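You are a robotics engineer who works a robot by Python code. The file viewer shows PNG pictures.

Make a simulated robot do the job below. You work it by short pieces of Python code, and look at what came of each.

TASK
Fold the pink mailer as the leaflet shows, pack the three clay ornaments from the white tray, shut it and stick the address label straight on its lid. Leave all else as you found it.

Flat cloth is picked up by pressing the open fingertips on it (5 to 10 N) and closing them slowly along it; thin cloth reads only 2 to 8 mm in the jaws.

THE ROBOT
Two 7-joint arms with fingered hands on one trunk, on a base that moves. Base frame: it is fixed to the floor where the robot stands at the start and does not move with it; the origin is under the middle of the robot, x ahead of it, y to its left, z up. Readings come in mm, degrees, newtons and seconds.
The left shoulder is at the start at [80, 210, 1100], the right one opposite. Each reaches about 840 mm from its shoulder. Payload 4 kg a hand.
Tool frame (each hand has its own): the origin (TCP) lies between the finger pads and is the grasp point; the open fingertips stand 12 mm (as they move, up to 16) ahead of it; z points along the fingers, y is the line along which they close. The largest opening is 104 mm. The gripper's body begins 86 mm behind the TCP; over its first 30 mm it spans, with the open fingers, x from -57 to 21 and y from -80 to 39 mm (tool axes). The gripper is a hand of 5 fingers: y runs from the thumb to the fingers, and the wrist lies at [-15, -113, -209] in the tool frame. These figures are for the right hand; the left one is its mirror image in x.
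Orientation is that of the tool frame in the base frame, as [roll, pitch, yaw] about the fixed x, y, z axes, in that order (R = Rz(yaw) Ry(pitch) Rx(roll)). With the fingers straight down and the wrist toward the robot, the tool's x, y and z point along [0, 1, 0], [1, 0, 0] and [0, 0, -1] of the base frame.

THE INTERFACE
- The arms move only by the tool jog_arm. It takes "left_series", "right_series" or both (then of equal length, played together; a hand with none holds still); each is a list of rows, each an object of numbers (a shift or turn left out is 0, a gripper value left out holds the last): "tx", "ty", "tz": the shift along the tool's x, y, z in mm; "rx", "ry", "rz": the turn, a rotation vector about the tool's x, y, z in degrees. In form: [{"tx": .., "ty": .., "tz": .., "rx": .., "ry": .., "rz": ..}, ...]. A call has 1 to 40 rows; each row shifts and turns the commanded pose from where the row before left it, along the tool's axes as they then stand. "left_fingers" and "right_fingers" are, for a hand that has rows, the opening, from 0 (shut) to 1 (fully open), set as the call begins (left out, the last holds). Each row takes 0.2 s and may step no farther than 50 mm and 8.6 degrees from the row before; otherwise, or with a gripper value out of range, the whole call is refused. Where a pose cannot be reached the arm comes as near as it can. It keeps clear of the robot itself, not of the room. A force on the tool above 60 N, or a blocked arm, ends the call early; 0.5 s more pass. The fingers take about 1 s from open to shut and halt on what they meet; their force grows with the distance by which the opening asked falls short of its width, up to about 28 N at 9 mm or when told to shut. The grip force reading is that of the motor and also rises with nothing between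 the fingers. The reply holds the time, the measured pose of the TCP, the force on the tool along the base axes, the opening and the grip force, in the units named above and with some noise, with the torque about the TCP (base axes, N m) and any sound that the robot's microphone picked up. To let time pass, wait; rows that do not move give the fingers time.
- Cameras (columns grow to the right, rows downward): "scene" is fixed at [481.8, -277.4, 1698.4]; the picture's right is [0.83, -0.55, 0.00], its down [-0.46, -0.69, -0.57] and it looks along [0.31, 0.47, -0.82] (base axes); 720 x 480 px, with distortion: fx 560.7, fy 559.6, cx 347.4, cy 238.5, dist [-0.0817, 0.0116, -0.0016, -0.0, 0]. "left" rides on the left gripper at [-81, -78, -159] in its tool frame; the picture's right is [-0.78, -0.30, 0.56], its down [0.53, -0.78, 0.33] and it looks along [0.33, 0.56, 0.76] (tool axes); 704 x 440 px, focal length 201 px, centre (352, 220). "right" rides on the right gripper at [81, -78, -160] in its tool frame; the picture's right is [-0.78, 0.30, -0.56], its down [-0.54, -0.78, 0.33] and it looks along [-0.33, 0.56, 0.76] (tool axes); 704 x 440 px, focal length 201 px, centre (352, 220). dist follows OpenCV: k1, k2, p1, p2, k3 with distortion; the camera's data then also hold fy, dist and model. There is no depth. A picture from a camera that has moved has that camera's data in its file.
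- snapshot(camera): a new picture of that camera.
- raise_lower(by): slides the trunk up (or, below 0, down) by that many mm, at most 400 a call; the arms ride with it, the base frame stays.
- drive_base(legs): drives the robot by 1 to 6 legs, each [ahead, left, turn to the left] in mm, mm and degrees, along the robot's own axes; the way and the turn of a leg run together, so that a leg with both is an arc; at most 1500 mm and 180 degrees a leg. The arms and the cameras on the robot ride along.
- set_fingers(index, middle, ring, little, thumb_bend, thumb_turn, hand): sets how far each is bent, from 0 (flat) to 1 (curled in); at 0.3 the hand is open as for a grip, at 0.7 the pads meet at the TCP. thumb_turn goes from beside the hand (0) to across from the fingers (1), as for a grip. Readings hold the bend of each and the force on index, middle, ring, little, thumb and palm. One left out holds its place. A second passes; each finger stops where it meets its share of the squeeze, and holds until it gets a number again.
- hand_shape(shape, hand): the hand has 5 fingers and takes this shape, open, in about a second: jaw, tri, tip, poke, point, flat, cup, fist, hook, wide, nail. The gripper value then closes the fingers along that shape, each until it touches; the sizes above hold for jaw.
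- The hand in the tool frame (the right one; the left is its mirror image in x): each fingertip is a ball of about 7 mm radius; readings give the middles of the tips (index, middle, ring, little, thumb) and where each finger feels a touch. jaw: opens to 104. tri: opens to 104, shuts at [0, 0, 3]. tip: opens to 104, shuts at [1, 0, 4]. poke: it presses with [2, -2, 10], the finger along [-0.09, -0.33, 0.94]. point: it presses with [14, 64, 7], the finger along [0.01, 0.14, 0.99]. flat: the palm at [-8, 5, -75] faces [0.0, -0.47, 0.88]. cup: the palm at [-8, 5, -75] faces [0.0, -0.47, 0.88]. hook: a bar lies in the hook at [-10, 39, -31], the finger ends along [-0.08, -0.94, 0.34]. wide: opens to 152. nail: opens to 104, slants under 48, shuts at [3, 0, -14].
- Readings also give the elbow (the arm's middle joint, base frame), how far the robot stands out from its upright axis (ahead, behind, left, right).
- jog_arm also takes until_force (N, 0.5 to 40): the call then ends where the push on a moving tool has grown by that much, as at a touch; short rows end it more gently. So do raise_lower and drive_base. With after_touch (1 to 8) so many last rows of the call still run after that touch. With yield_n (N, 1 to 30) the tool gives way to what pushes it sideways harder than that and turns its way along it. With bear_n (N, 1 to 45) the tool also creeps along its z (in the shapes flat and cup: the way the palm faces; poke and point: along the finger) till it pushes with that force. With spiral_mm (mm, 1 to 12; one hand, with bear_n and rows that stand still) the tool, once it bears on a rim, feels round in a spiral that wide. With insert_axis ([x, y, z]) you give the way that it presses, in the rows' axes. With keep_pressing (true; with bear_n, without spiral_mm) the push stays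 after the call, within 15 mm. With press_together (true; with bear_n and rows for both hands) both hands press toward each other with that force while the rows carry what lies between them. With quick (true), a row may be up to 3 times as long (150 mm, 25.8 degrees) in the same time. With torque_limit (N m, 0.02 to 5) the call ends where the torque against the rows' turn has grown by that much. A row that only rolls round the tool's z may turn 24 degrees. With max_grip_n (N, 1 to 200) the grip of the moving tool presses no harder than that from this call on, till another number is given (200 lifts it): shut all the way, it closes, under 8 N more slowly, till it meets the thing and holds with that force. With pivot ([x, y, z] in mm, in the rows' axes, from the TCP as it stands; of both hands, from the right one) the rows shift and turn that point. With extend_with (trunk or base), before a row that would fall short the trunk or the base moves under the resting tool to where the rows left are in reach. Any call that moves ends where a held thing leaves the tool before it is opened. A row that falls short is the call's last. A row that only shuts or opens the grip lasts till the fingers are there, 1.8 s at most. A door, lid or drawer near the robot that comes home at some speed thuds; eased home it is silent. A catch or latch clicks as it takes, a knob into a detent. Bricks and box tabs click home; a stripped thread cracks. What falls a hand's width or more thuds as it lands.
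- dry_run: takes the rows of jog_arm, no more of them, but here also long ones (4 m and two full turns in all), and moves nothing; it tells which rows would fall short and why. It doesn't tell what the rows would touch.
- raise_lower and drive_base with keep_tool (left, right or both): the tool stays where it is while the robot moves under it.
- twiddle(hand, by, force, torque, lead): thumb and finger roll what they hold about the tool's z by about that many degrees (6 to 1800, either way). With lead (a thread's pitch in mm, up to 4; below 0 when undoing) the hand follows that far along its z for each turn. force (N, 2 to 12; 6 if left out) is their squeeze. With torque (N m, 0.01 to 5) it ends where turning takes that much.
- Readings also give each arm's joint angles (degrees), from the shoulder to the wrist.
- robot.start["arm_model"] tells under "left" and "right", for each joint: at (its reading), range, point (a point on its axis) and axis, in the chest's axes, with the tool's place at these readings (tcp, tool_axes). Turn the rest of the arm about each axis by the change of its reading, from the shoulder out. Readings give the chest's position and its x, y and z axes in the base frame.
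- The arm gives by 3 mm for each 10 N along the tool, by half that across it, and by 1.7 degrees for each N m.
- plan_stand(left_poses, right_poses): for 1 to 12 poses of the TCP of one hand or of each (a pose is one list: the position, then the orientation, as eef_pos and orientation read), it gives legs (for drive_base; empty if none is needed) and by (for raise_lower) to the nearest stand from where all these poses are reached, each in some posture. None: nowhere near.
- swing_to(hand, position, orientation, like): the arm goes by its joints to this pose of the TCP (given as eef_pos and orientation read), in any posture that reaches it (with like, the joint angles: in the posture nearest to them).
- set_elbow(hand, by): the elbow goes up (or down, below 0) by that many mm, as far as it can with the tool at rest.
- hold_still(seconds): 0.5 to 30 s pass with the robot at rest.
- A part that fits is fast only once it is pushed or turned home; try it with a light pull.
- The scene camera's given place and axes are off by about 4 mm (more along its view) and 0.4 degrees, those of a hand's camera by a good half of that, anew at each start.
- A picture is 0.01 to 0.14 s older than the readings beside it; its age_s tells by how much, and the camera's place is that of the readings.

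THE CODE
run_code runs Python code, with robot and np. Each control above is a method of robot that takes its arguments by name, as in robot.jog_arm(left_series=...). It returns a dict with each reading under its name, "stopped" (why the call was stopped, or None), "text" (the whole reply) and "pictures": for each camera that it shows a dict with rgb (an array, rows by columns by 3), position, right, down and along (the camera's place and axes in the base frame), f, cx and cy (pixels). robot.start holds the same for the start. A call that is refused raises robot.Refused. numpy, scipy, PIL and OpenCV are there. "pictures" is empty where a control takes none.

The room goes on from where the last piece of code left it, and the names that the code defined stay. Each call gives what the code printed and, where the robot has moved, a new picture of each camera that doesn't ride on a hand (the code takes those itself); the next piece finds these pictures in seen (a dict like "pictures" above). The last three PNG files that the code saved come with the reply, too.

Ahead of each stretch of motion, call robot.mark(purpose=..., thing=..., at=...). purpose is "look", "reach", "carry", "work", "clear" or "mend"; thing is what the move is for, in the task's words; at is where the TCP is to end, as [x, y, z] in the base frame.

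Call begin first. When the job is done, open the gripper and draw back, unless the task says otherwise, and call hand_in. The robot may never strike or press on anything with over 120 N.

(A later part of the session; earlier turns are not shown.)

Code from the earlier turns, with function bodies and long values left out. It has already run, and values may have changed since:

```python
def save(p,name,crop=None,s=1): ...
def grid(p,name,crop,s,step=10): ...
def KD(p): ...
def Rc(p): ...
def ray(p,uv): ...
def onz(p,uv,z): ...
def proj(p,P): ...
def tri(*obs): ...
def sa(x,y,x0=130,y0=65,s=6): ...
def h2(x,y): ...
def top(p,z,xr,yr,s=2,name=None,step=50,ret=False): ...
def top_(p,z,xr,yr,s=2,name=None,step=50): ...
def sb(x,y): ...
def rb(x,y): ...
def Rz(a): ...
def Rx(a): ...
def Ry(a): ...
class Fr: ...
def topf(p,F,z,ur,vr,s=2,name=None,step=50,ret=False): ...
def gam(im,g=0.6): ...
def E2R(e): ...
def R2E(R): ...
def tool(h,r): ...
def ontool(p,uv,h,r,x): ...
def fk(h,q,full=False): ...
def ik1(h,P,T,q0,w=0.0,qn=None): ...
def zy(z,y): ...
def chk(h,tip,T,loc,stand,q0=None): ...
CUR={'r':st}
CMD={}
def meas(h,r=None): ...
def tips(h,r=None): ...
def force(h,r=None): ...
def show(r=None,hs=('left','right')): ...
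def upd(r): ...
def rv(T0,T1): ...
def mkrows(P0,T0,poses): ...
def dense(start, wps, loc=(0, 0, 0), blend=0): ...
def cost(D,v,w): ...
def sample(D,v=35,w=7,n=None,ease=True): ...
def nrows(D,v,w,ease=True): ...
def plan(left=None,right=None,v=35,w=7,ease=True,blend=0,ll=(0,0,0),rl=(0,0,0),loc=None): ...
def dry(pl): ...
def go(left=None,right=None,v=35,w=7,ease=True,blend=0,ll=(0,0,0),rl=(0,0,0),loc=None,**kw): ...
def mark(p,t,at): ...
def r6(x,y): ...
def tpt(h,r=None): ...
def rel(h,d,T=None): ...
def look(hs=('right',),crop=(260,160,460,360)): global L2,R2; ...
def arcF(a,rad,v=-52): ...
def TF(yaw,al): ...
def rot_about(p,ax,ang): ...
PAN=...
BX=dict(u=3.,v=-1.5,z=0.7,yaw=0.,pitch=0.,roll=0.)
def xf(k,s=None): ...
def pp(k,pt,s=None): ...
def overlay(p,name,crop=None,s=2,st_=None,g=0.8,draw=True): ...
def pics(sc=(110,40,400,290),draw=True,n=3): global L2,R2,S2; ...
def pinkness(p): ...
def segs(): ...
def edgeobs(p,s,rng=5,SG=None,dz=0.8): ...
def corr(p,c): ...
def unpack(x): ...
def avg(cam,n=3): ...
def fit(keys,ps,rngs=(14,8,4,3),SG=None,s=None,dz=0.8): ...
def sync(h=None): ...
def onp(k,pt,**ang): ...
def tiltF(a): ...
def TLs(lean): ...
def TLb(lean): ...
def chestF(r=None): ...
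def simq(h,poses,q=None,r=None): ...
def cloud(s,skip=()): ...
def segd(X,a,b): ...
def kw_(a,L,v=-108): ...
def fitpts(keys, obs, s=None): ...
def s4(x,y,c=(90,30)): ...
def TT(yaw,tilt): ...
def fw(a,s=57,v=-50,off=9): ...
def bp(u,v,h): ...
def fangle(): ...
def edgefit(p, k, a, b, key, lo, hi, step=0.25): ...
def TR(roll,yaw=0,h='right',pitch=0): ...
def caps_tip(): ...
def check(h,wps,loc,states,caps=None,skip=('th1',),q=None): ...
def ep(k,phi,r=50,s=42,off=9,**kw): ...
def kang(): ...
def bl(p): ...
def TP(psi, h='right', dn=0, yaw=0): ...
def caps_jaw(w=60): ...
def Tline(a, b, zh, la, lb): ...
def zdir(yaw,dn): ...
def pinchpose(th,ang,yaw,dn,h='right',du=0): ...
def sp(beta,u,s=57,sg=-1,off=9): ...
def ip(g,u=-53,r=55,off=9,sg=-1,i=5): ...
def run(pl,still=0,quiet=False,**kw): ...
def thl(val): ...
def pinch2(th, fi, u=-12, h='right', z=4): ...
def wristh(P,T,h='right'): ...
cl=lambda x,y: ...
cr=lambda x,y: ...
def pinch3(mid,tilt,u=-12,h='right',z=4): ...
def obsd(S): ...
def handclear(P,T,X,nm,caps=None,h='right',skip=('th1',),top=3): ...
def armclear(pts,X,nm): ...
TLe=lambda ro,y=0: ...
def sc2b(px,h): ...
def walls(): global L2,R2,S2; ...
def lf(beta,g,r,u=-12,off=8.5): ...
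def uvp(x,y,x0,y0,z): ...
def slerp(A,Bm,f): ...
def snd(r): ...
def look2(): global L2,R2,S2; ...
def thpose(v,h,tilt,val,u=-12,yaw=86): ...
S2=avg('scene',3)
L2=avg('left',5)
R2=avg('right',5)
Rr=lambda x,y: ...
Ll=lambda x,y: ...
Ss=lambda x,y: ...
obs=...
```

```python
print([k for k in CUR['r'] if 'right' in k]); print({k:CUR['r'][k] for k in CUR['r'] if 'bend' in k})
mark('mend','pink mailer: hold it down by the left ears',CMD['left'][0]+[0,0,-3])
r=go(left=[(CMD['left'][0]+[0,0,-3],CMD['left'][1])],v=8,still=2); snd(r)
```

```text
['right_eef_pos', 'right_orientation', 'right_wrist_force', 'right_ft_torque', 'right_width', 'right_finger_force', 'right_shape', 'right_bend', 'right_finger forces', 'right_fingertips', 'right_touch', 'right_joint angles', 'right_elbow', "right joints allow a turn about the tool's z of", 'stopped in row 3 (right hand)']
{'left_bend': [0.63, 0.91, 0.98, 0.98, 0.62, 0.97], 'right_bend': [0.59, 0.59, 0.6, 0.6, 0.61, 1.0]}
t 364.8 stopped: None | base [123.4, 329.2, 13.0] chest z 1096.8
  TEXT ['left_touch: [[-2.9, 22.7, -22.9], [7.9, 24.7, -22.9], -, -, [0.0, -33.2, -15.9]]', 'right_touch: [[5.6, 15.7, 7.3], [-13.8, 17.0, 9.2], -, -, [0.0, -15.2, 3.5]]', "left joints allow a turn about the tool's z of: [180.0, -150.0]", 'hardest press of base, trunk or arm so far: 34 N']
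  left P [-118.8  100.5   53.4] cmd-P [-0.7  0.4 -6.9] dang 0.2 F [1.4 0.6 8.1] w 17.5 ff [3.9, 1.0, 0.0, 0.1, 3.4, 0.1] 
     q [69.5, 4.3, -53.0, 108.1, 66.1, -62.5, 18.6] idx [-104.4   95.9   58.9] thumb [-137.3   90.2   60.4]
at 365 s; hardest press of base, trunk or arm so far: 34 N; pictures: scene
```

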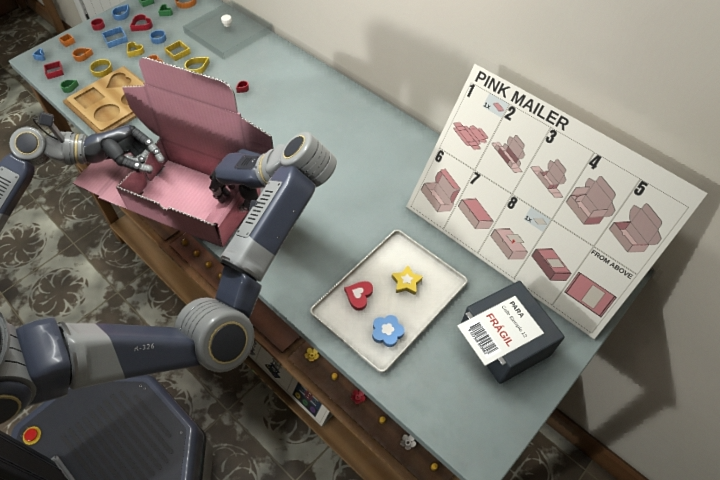

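```python
mark('mend','pink mailer: free the right inner wall from the ear tops',CMD['right'][0])
r=robot.set_fingers(index=0.55,middle=0.55,ring=0.55,little=0.55,hand='right'); upd(r); show(r); snd(r)
print(r['right_bend'],bl(tips('right')))
def state(fitk=None,n=3):
    global R2,L2,S2
    R2=avg('right',n); L2=avg('left',n); S2=avg('scene',n)
    overlay(R2,'r.png',(230,170,430,330),6)
    overlay(L2,'l.png',(360,190,520,380),6)
state()
```

```text
t 366.3 stopped: None | base [123.4, 329.2, 13.0] chest z 1096.7
  TEXT ['left_touch: [[-2.7, 22.6, -23.7], [8.6, 23.8, -22.9], -, -, [0.0, -33.0, -15.7]]', 'right_touch: [[5.7, 20.0, 8.6], -, -, -, [-0.3, -15.8, 3.8]]', 'hardest press of base, trunk or arm so far: 34 N']
  left P [-118.8  100.6   53.2] cmd-P [-0.8  0.3 -6.7] dang 0.3 F [1.  1.6 6.1] w 17.7 ff [4.2, 1.1, 0.0, 0.1, 3.0, 0.0] 
     q [69.5, 4.3, -53.0, 108.1, 66.1, -62.5, 18.6] idx [-104.4   96.    58.7] thumb [-136.6   90.3   59.7]
  right P [-70.9 -86.2  52.5] cmd-P [-0.4 -1.7 -0.3] dang 0.3 F [ 0.6 -1.1  0. ] w 33.4 ff [0.4, 0.1, 0.0, 0.1, 1.5, 0.0] 
     q [14.9, 63.1, -34.9, 51.4, 85.6, -104.2, -80.0] idx [-85.1 -63.7  54.6] thumb [ -64.4 -106.2   43.8]
[0.55, 0.55, 0.55, 0.55, 0.59, 1.0] [[  -7.   -75.8   54.6]
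 [   9.9  -76.3   54.9]
 [  26.4  -76.1   59.8]
 [  41.   -77.2   71.8]
 [  -1.4 -122.8   43.8]]
at 366 s; hardest press of base, trunk or arm so far: 34 N; pictures: scene, r.png, l.png
```

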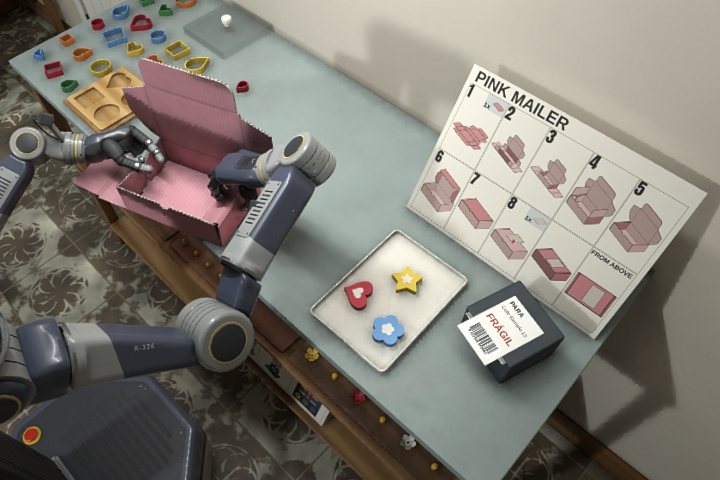

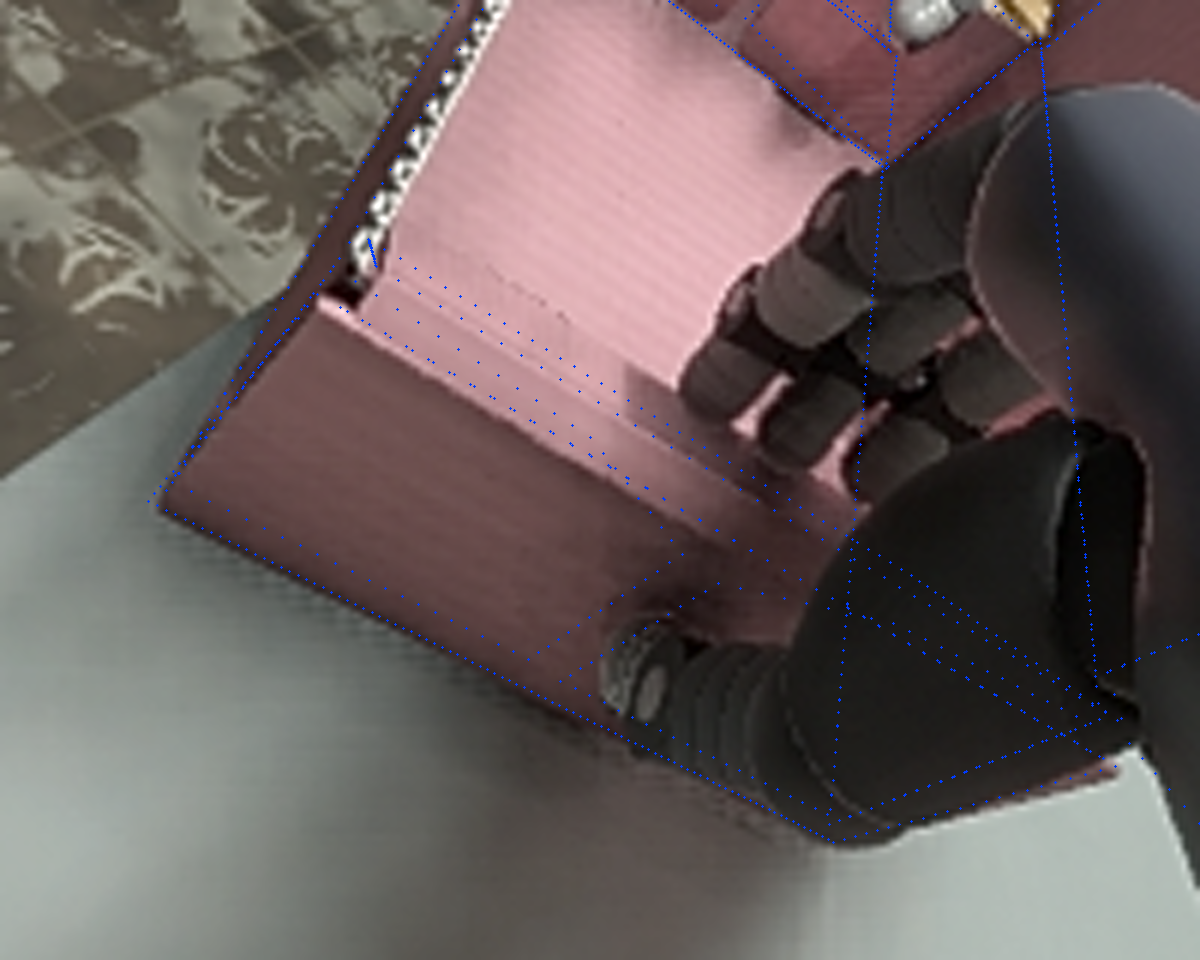

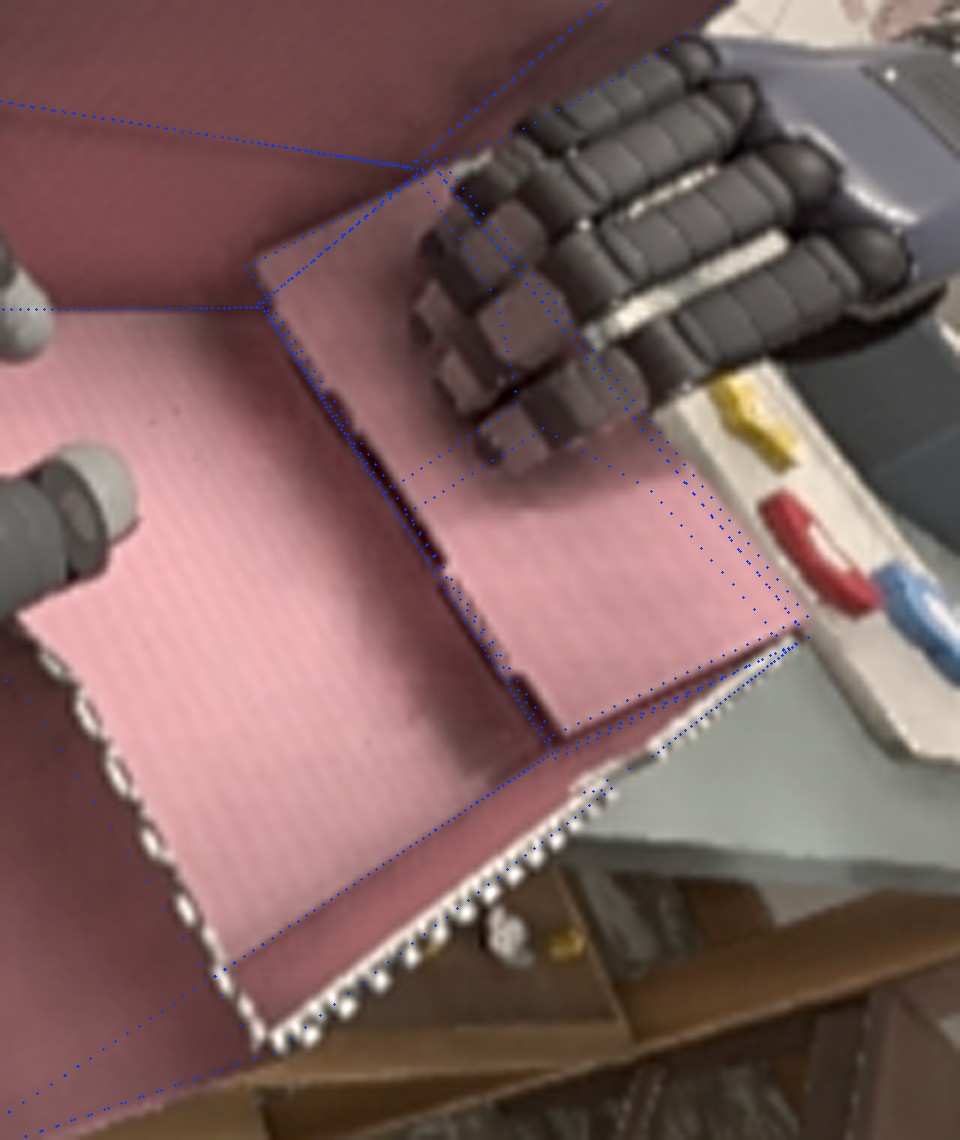

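```python
sync('right'); P,T=CMD['right']; ev=Rz(BX['yaw'])@np.array([0,1.,0]); eu=Rz(BX['yaw'])@np.array([1.,0,0])
mark('work','pink mailer: right outer wall upright',P+ev*4.5)
r=go(right=[(P+ev*4.5+[0,0,-1],T)],v=6,still=2); snd(r)
print(r['right_bend'],bl(tips('right')))
state()
```

```text
t 367.2 stopped: stopped in row 3 (right hand): the held thing left the tool; the commanded pose is now the measured one | base [123.4, 329.1, 13.0] chest z 1096.7
  TEXT ['left_touch: [[-3.2, 23.1, -22.7], [7.3, 23.5, -22.4], -, -, [0.6, -33.3, -16.7]]', 'right_touch: [[5.7, 19.9, 7.8], -, -, -, [0.4, -18.1, 5.1]]', "right joints allow a turn about the tool's z of: [240.0, -40.0]", 'hardest press of base, trunk or arm so far: 34 N', 'stopped in row 3 (right hand): the held thing left the tool; the commanded pose is now the measured one']
  right P [-71.4 -84.1  53.3] cmd-P [-1.   2.1 -1.8] dang 0.0 F [ 0.5 -2.6  0.9] w 34.8 ff [0.4, 0.1, 0.0, 0.0, 2.5, 0.0] 
     q [14.6, 63.1, -34.9, 51.4, 85.5, -104.0, -79.8] idx [-85.2 -61.9  55.4] thumb [ -64.2 -105.6   43.4]
!! stopped: stopped in row 3 (right hand): the held thing left the tool; the commanded pose is now the measured one
  >> ['stopped in row 3 (right hand): the held thing left the tool; the commanded pose is now the measured one']
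[0.56, 0.55, 0.55, 0.55, 0.59, 1.0] [[  -6.5  -74.1   55.4]
 [  10.1  -74.1   55.7]
 [  26.6  -73.9   60.6]
 [  41.2  -75.    72.6]
 [  -1.  -122.2   43.4]]
at 367 s; hardest press of base, trunk or arm so far: 34 N; pictures: scene, r.png, l.png
```

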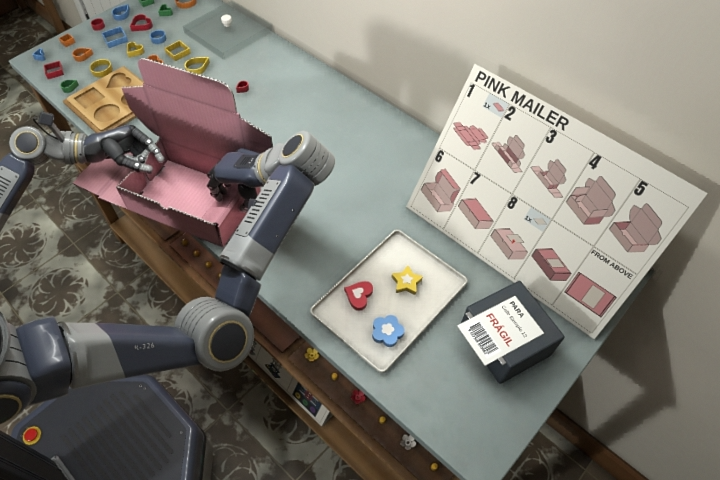

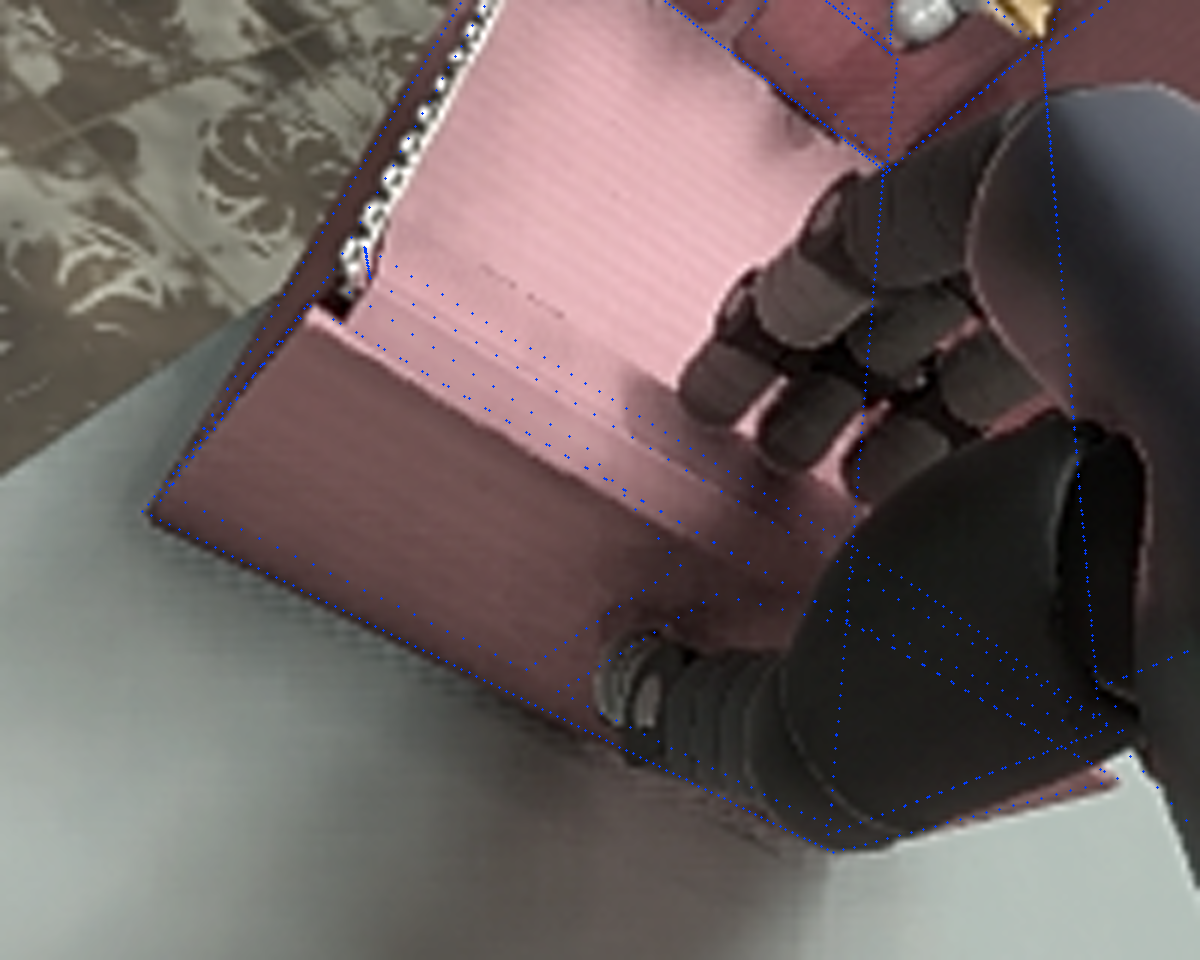

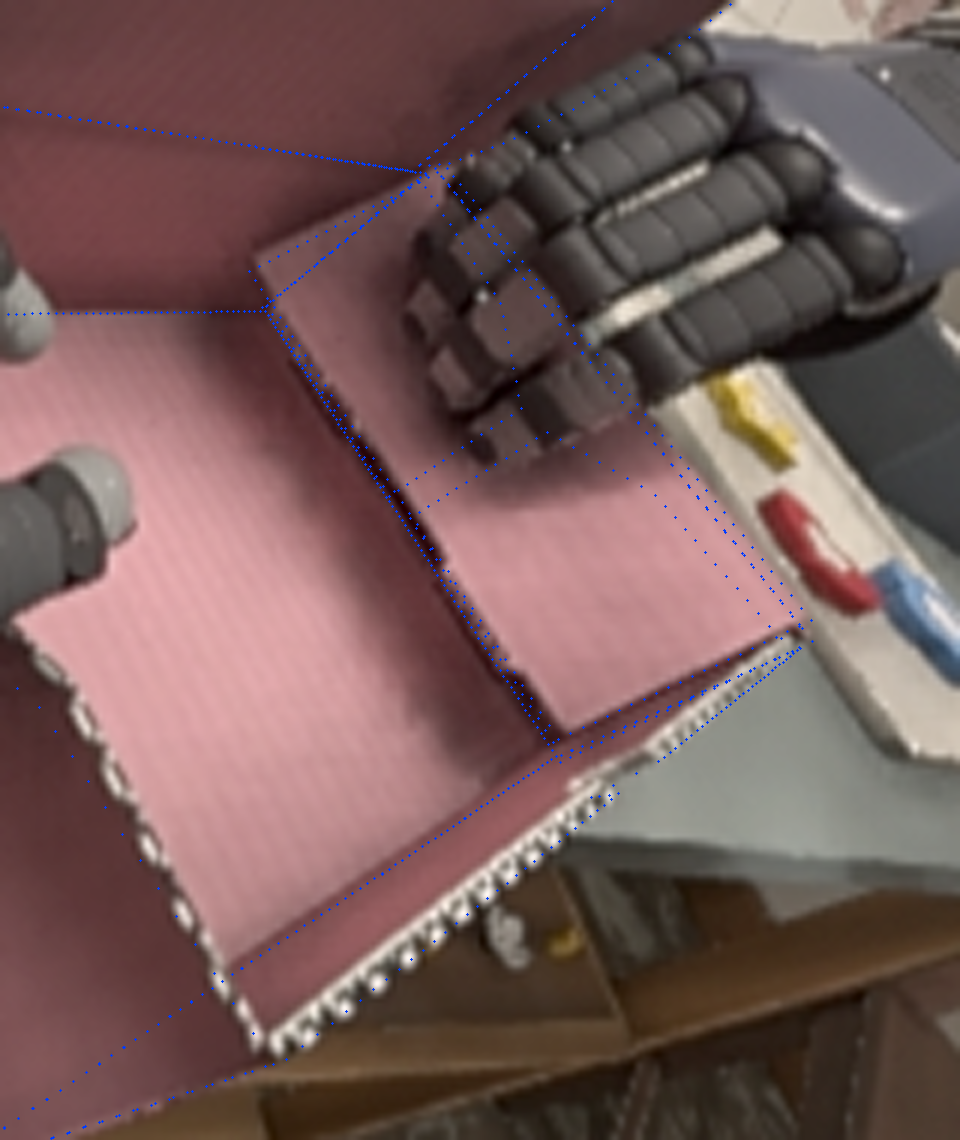

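```python
sync('right'); P,T=CMD['right']
r=go(right=[(P+ev*4+[0,0,-1.5],T)],v=6,still=2); snd(r)
print(r['right_bend'],bl(tips('right')),force('left'))
state()
```

```text
t 368.1 stopped: stopped in row 3 (right hand): the held thing left the tool; the commanded pose is now the measured one | base [123.4, 329.2, 13.0] chest z 1096.7
  TEXT ['left_touch: [[-3.0, 22.9, -23.0], [7.8, 24.9, -23.1], -, -, [0.8, -33.8, -18.9]]', 'right_touch: [[6.5, 19.4, 7.8], [-11.3, 21.2, 7.9], -, -, [-0.7, -18.2, 5.6]]', "right joints allow a turn about the tool's z of: [240.0, -40.0]", 'hardest press of base, trunk or arm so far: 34 N', 'stopped in row 3 (right hand): the held thing left the tool; the commanded pose is now the measured one']
  right P [-73.7 -80.5  51.6] cmd-P [ 0.7  1.2 -0. ] dang 0.1 F [ 0.6 -2.   0.9] w 34.6 ff [0.4, 0.3, 0.1, 0.0, 2.6, 0.0] 
     q [14.3, 62.7, -34.9, 51.9, 85.4, -103.7, -79.5] idx [-88.1 -57.7  54. ] thumb [ -66.5 -102.    41.7]
!! stopped: stopped in row 3 (right hand): the held thing left the tool; the commanded pose is now the measured one
  >> ['stopped in row 3 (right hand): the held thing left the tool; the commanded pose is now the measured one']
[0.55, 0.55, 0.55, 0.55, 0.59, 1.0] [[  -7.8  -69.2   54. ]
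 [   9.2  -70.    54.1]
 [  25.7  -69.8   58.9]
 [  40.3  -70.9   70.8]
 [  -2.  -118.    41.7]] [-0.9  0.9  1.3]
at 368 s; hardest press of base, trunk or arm so far: 34 N; pictures: scene, r.png, l.png
```

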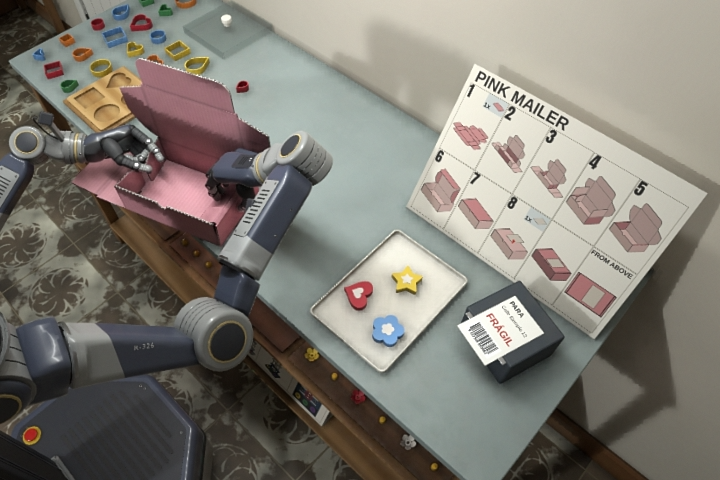

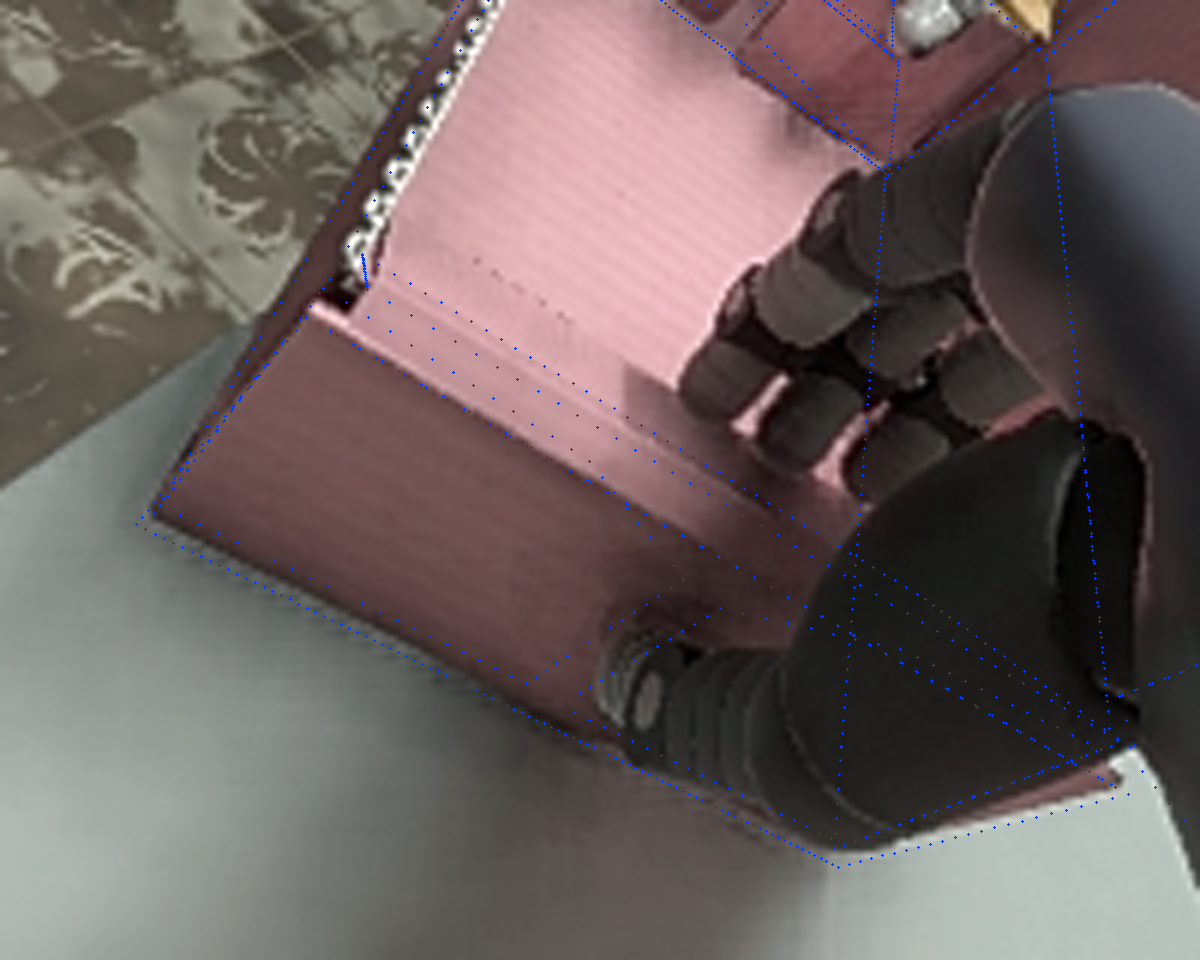

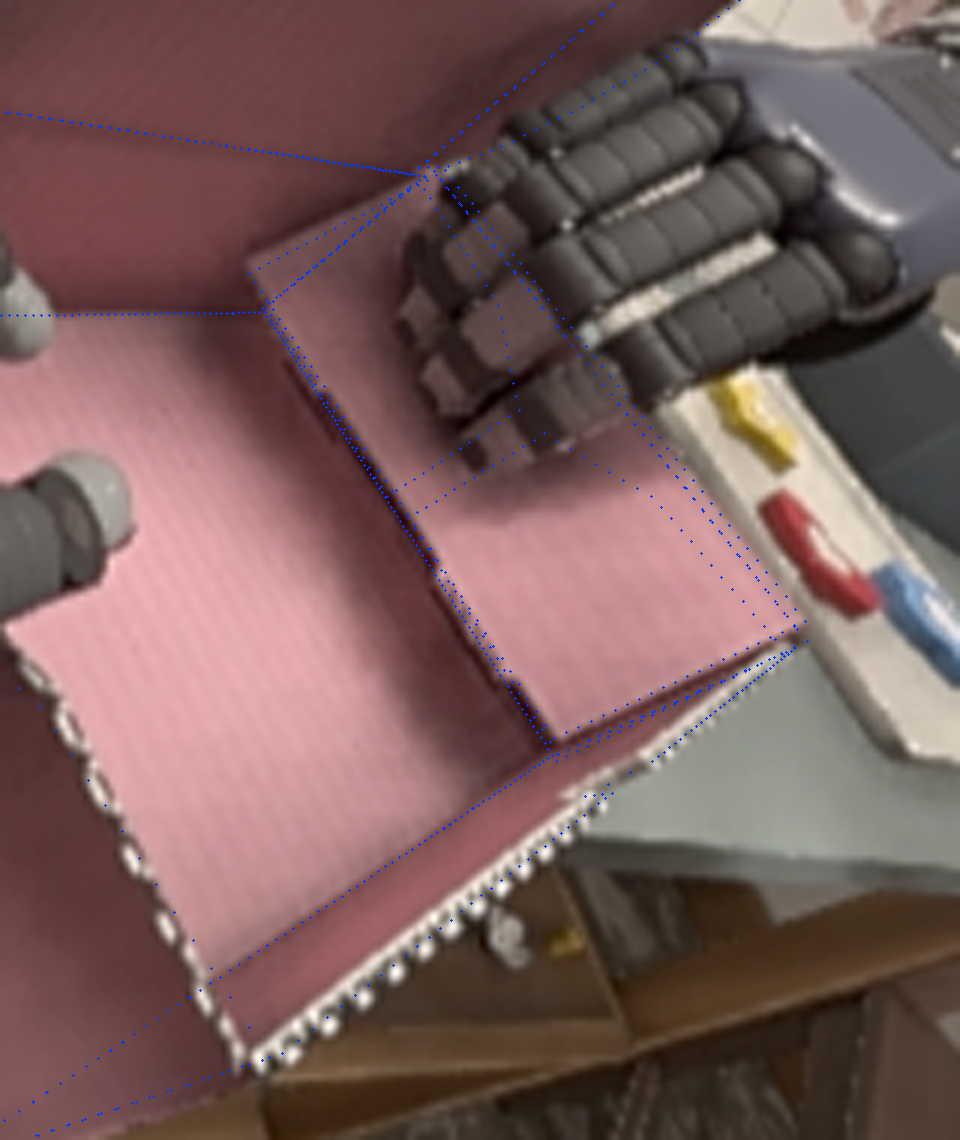

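```python
show()
R2=avg('right',10); L2=avg('left',10); S2=avg('scene',10)
overlay(R2,'r.png',(255,190,335,250),14,draw=False,g=0.6)
overlay(L2,'l.png',(445,270,510,330),16,draw=False,g=0.7)
overlay(S2,'s.png',(190,170,280,255),12,draw=False,g=0.7)
```

```text
t 368.1 stopped: stopped in row 3 (right hand): the held thing left the tool; the commanded pose is now the measured one | base [123.4, 329.2, 13.0] chest z 1096.7
  TEXT ['left_touch: [[-3.0, 22.9, -23.0], [7.8, 24.9, -23.1], -, -, [0.8, -33.8, -18.9]]', 'right_touch: [[6.5, 19.4, 7.8], [-11.3, 21.2, 7.9], -, -, [-0.7, -18.2, 5.6]]', "right joints allow a turn about the tool's z of: [240.0, -40.0]", 'hardest press of base, trunk or arm so far: 34 N', 'stopped in row 3 (right hand): the held thing left the tool; the commanded pose is now the measured one']
  left P [-118.5  102.5   54.4] cmd-P [-1.  -1.6 -7.9] dang 0.2 F [-0.9  0.9  1.3] w 18.5 ff [2.5, 1.6, 0.0, 0.0, 0.9, 0.0] 
     q [69.5, 4.7, -52.8, 108.1, 66.2, -62.7, 18.9] idx [-104.1   97.9   59.8] thumb [-136.6   91.7   60.3]
  right P [-73.7 -80.5  51.6] cmd-P [-0.2  0.8 -0.2] dang 0.0 F [ 0.6 -2.   0.9] w 34.6 ff [0.4, 0.3, 0.1, 0.0, 2.6, 0.0] 
     q [14.3, 62.7, -34.9, 51.9, 85.4, -103.7, -79.5] idx [-88.1 -57.7  54. ] thumb [ -66.5 -102.    41.7]
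at 368 s; hardest press of base, trunk or arm so far: 34 N; pictures: r.png, l.png, s.png
```

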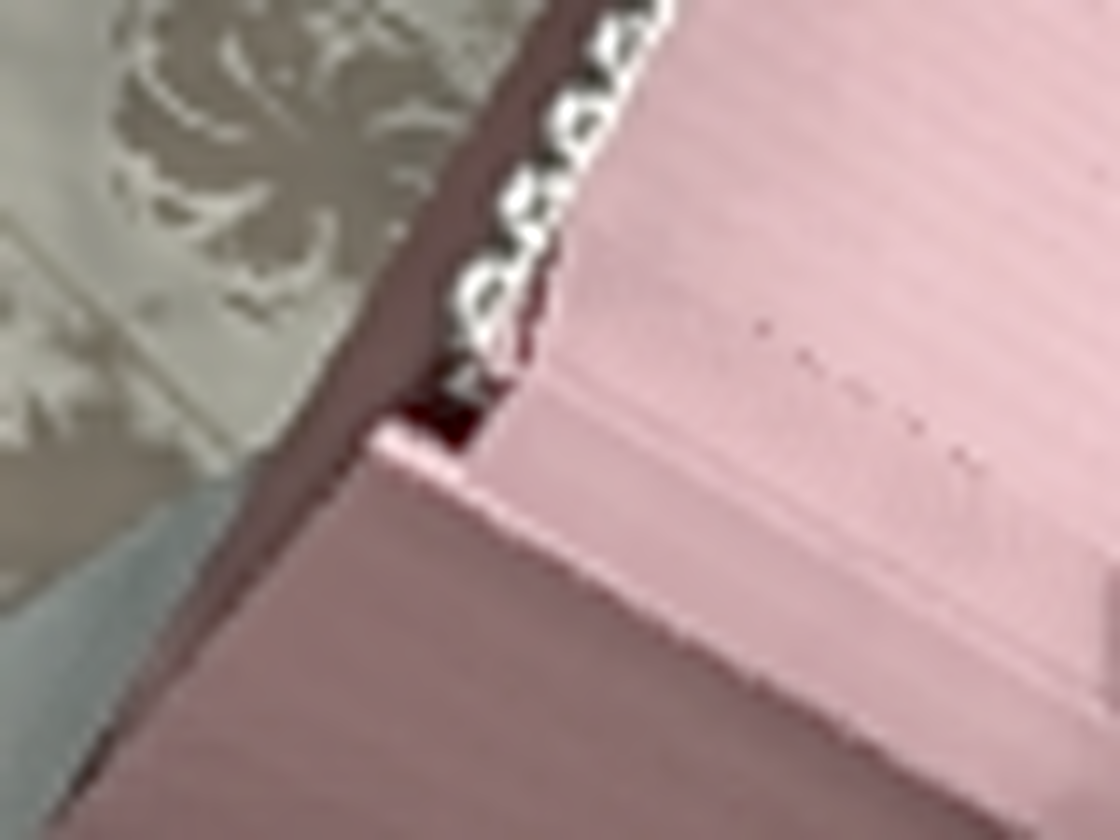

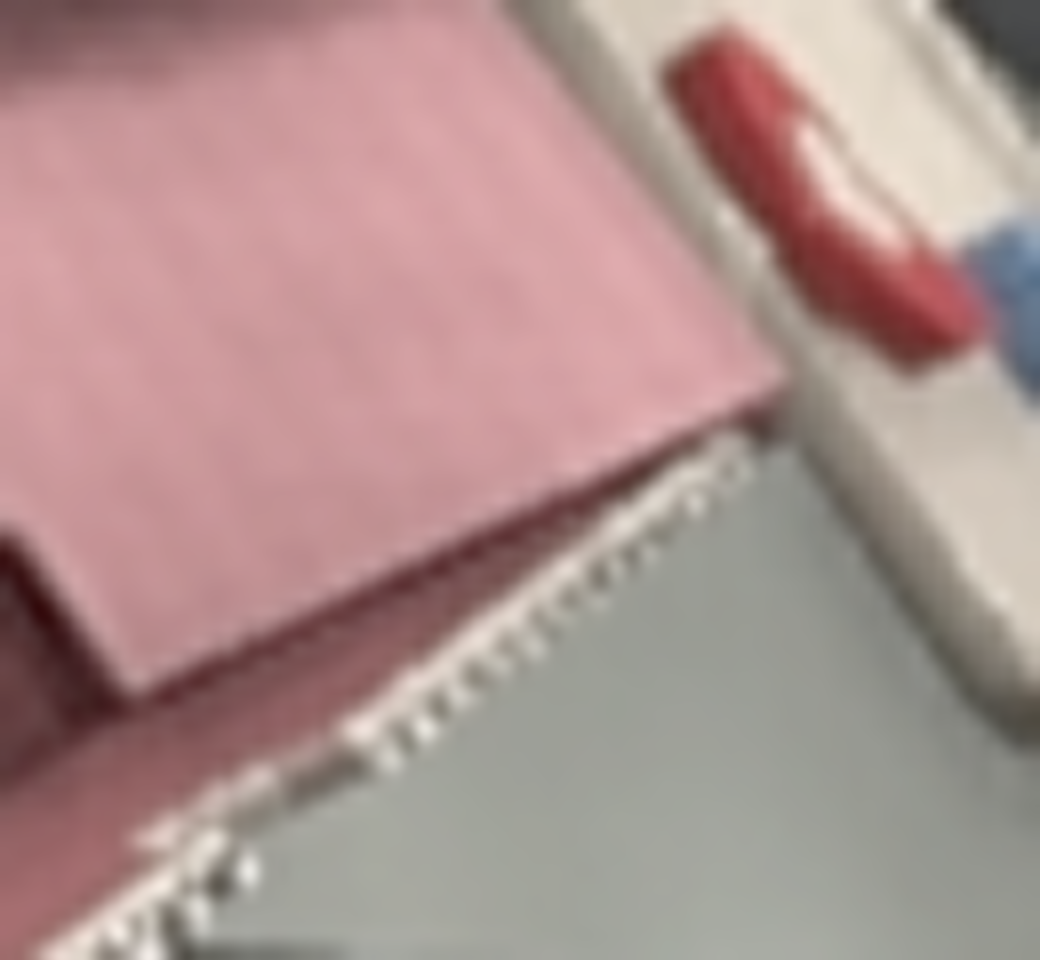

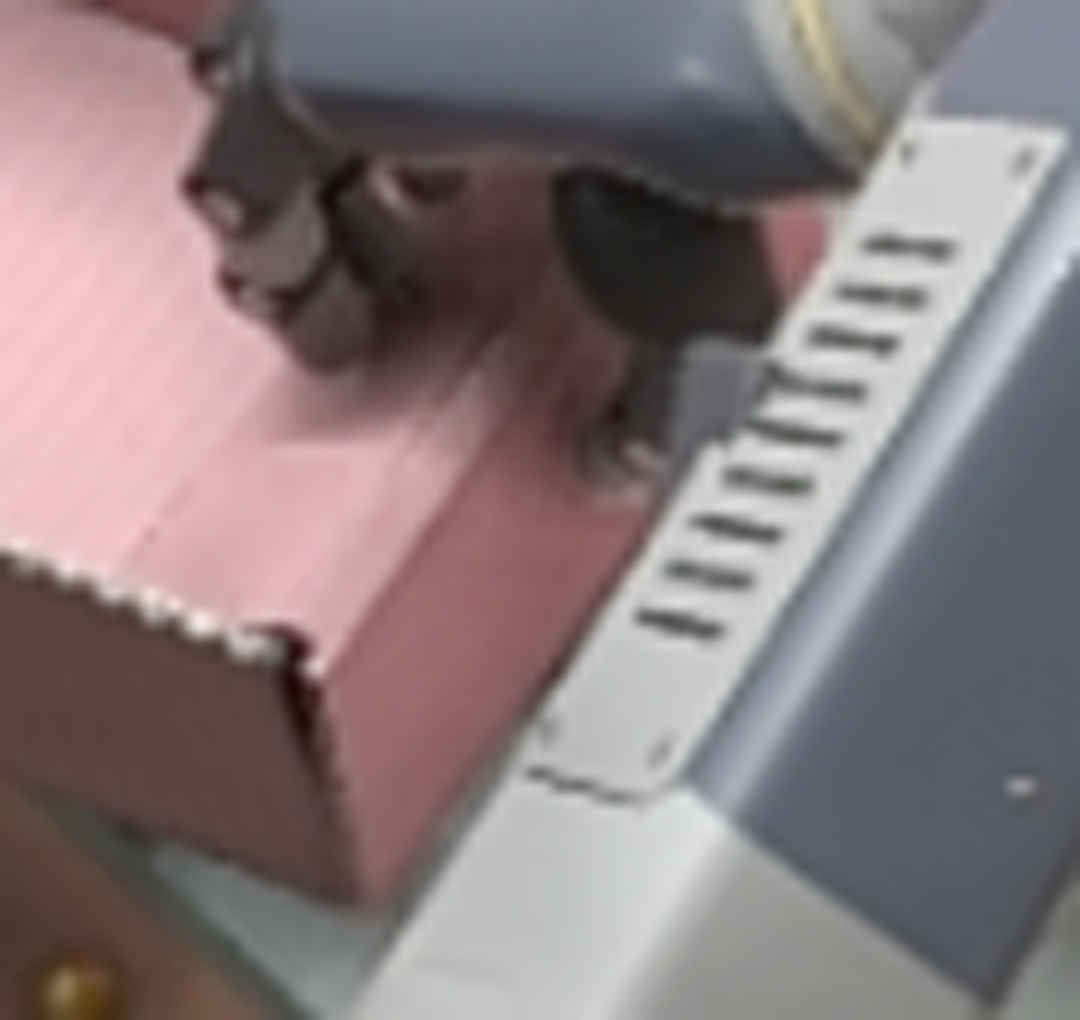

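```python
sync('left'); P,T=CMD['left']
ax=T.T@np.array([0,0,-1.])
mark('work','pink mailer: hold it down by the left ears',P+[0,0,-4])
try:
    r=robot.jog_arm(left_series=[{'tx':0}]*4,bear_n=13,insert_axis=[float(x) for x in ax],keep_pressing=True); upd(r); sync('left'); show(r); snd(r)
except robot.Refused as e: print('refused',e)
```

```text
t 369.2 stopped: stopped in row 3 (right hand): the held thing left the tool; the commanded pose is now the measured one | base [123.4, 329.2, 13.0] chest z 1096.7
  TEXT ['left_touch: [[-3.3, 22.1, -23.6], [7.7, 25.8, -22.5], -, -, [0.8, -33.7, -18.9]]', 'right_touch: [[6.0, 19.5, 7.2], -, -, -, [0.1, -18.4, 5.4]]', "left joints allow a turn about the tool's z of: [180.0, -150.0]", 'hardest press of base, trunk or arm so far: 34 N', 'stopped in row 3 (right hand): the held thing left the tool; the commanded pose is now the measured one']
  left P [-118.9  102.7   53.9] cmd-P [ 0.1 -0.  -1.3] dang 0.0 F [-0.3  0.5  3.5] w 17.9 ff [3.1, 1.6, 0.1, 0.0, 1.8, 0.0] 
     q [69.5, 4.5, -52.6, 108.1, 66.2, -62.8, 18.5] idx [-104.5   98.    59.4] thumb [-137.9   93.    60.2]
  right P [-73.5 -80.6  51.8] cmd-P [-0.4  0.9 -0.4] dang 0.1 F [-0.1 -1.6  0.7] w 34.4 ff [0.4, 0.1, 0.0, 0.0, 2.1, 0.1] 
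     q [14.3, 62.8, -34.9, 51.8, 85.4, -103.7, -79.5] idx [-87.2 -58.6  52.8] thumb [ -66.3 -102.1   41.9]
  >> ['stopped in row 3 (right hand): the held thing left the tool; the commanded pose is now the measured one']
at 369 s; hardest press of base, trunk or arm so far: 34 N; pictures: scene
```

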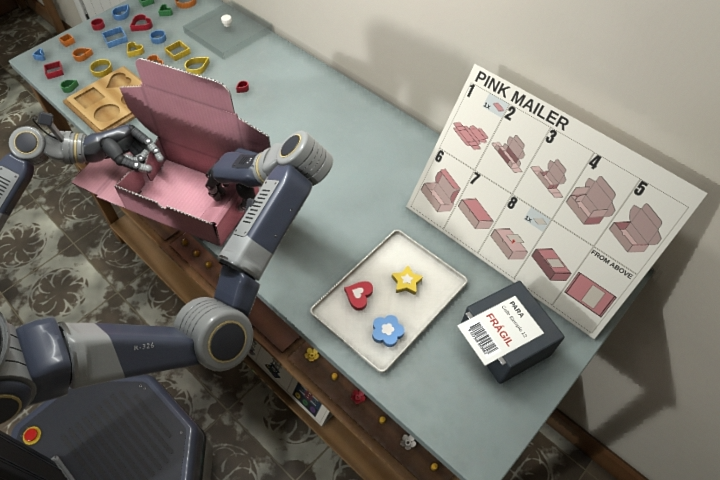

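```python
sync('right')
r=upd(robot.jog_arm(right_series=[{'tx':0}]*2,right_fingers=0.34,max_grip_n=12)); sync('right'); show(r,['right']); snd(r)
if not r['stopped']:
    sync('left'); P,T=CMD['left']; ax=T.T@np.array([0,0,-1.])
    r=upd(robot.jog_arm(left_series=[{'tx':0}]*5,bear_n=13,insert_axis=[float(x) for x in ax],keep_pressing=True)); sync('left'); show(r); snd(r)
```

```text
t 370.3 stopped: None | base [123.4, 329.2, 13.0] chest z 1096.1
  TEXT ['left_touch: [[-2.4, 23.1, -23.0], [8.4, 24.9, -23.1], -, -, [1.5, -33.8, -19.1]]', 'right_touch: [[6.4, 23.8, 9.3], -, -, -, [-0.1, -18.3, 4.9]]', "right joints allow a turn about the tool's z of: [240.0, -40.0]", 'hardest press of base, trunk or arm so far: 34 N']
  right P [-73.5 -80.   52. ] cmd-P [0. 0. 0.] dang 0.0 F [-0.6  0.6 -1.4] w 35.0 ff [0.4, 0.2, 0.0, 0.0, 0.3, 0.0] 
     q [14.3, 62.8, -34.8, 51.9, 85.4, -103.8, -79.5] idx [-88.6 -54.5  54.4] thumb [ -65.9 -104.1   41.6]
t 371.8 stopped: None | base [123.4, 329.2, 13.0] chest z 1098.3
  TEXT ['left_still pressing with: 13', 'left_touch: [[-4.2, 23.0, -23.8], [8.0, 24.7, -23.2], -, -, [-0.2, -33.6, -18.9]]', 'right_touch: [[5.5, 23.4, 9.5], -, -, -, [-0.6, -19.1, 3.9]]', "left joints allow a turn about the tool's z of: [180.0, -150.0]", 'hardest press of base, trunk or arm so far: 34 N']
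  left P [-118.6  102.9   52.7] cmd-P [-0.2  0.2 -5.2] dang 0.0 F [ 0.2  0.6 13.3] w 16.4 ff [8.8, 2.4, 0.0, 0.0, 4.7, 0.0] 
     q [69.5, 4.1, -52.4, 107.8, 66.4, -62.5, 17.4] idx [-104.8   98.1   58.9] thumb [-134.7   93.5   59.4]
  right P [-73.1 -80.6  52.5] cmd-P [-0.4  0.6 -0.5] dang 0.1 F [-0.4 -0.6  1.7] w 36.4 ff [0.9, 0.1, 0.0, 0.0, 0.4, 0.0] 
     q [14.3, 62.8, -34.8, 51.7, 85.4, -103.7, -79.6] idx [-87.3 -56.   55. ] thumb [ -66.  -102.8   43.4]
at 372 s; hardest press of base, trunk or arm so far: 34 N; pictures: scene
```

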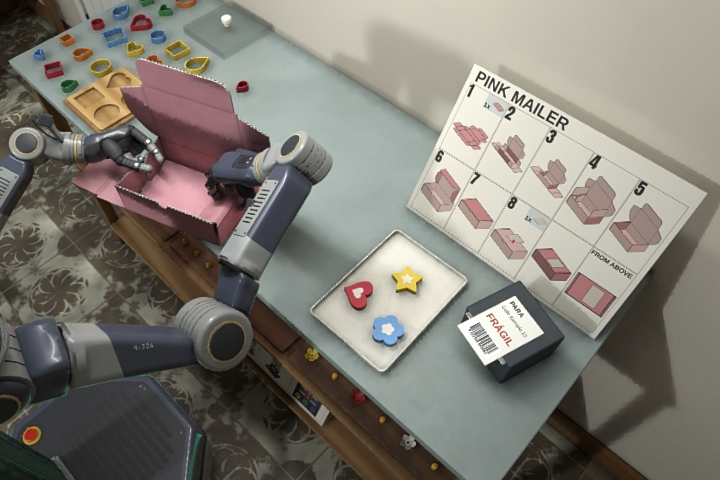

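```python
BX['u']+=4*ev[0]; BX['v']+=4*ev[1]
print(bl(tips('right')))
P,T=CMD['right']
mark('work','pink mailer: right outer wall upright',P+ev*8)
r=go(right=[(P+ev*8+[0,0,-1.],T)],v=5,until_force=5); snd(r)
print(r['right_bend'],bl(tips('right')),force('left'))
state()
```

```text
[[  -6.5  -71.8   55. ]
 [  10.5  -71.    55.6]
 [  26.5  -76.    58.3]
 [  41.3  -76.8   70.9]
 [  -1.8 -123.    43.4]]
t 373.3 stopped: stopped in row 2 (right hand): the force on the tool changed by as much as was asked; the commanded pose now lies on the row's line, as far along as the tool got | base [123.5, 329.1, 13.0] chest z 1097.8
  TEXT ['left_still pressing with: 13', 'left_touch: [[-3.8, 23.5, -24.1], [7.9, 23.6, -24.3], -, -, [-0.2, -32.1, -18.8]]', 'right_touch: [[5.9, 17.5, 7.2], -, -, -, [-0.1, -19.5, 3.8]]', "right joints allow a turn about the tool's z of: [240.0, -40.0]", 'hardest press of base, trunk or arm so far: 34 N', "stopped in row 2 (right hand): the force on the tool changed by as much as was asked; the commanded pose now lies on the row's line, as far along as the tool got"]
  right P [-74.5 -78.3  51.4] cmd-P [-1.6  5.9 -0.4] dang 0.5 F [ 0.9 -4.5  0.5] w 34.4 ff [1.6, 0.0, 0.1, 0.0, 6.5, 0.1] 
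     q [13.9, 62.5, -34.9, 52.3, 84.9, -103.4, -78.7] idx [-87.7 -59.7  53.1] thumb [ -67.5 -100.6   42.4]
!! stopped: stopped in row 2 (right hand): the force on the tool changed by as much as was asked; the commanded pose now lies on the row's line, as far along as the tool got
  >> ["stopped in row 2 (right hand): the force on the tool changed by as much as was asked; the commanded pose now lies on the row's line, as far along as the tool got"]
[0.59, 0.57, 0.6, 0.6, 0.56, 1.0] [[  -8.1  -75.1   53.1]
 [   9.5  -73.9   53.7]
 [  25.7  -78.1   56.5]
 [  42.1  -78.7   68.6]
 [  -2.5 -120.4   42.4]] [ 1.3  1.6 14.1]
at 373 s; hardest press of base, trunk or arm so far: 34 N; pictures: scene, r.png, l.png
```

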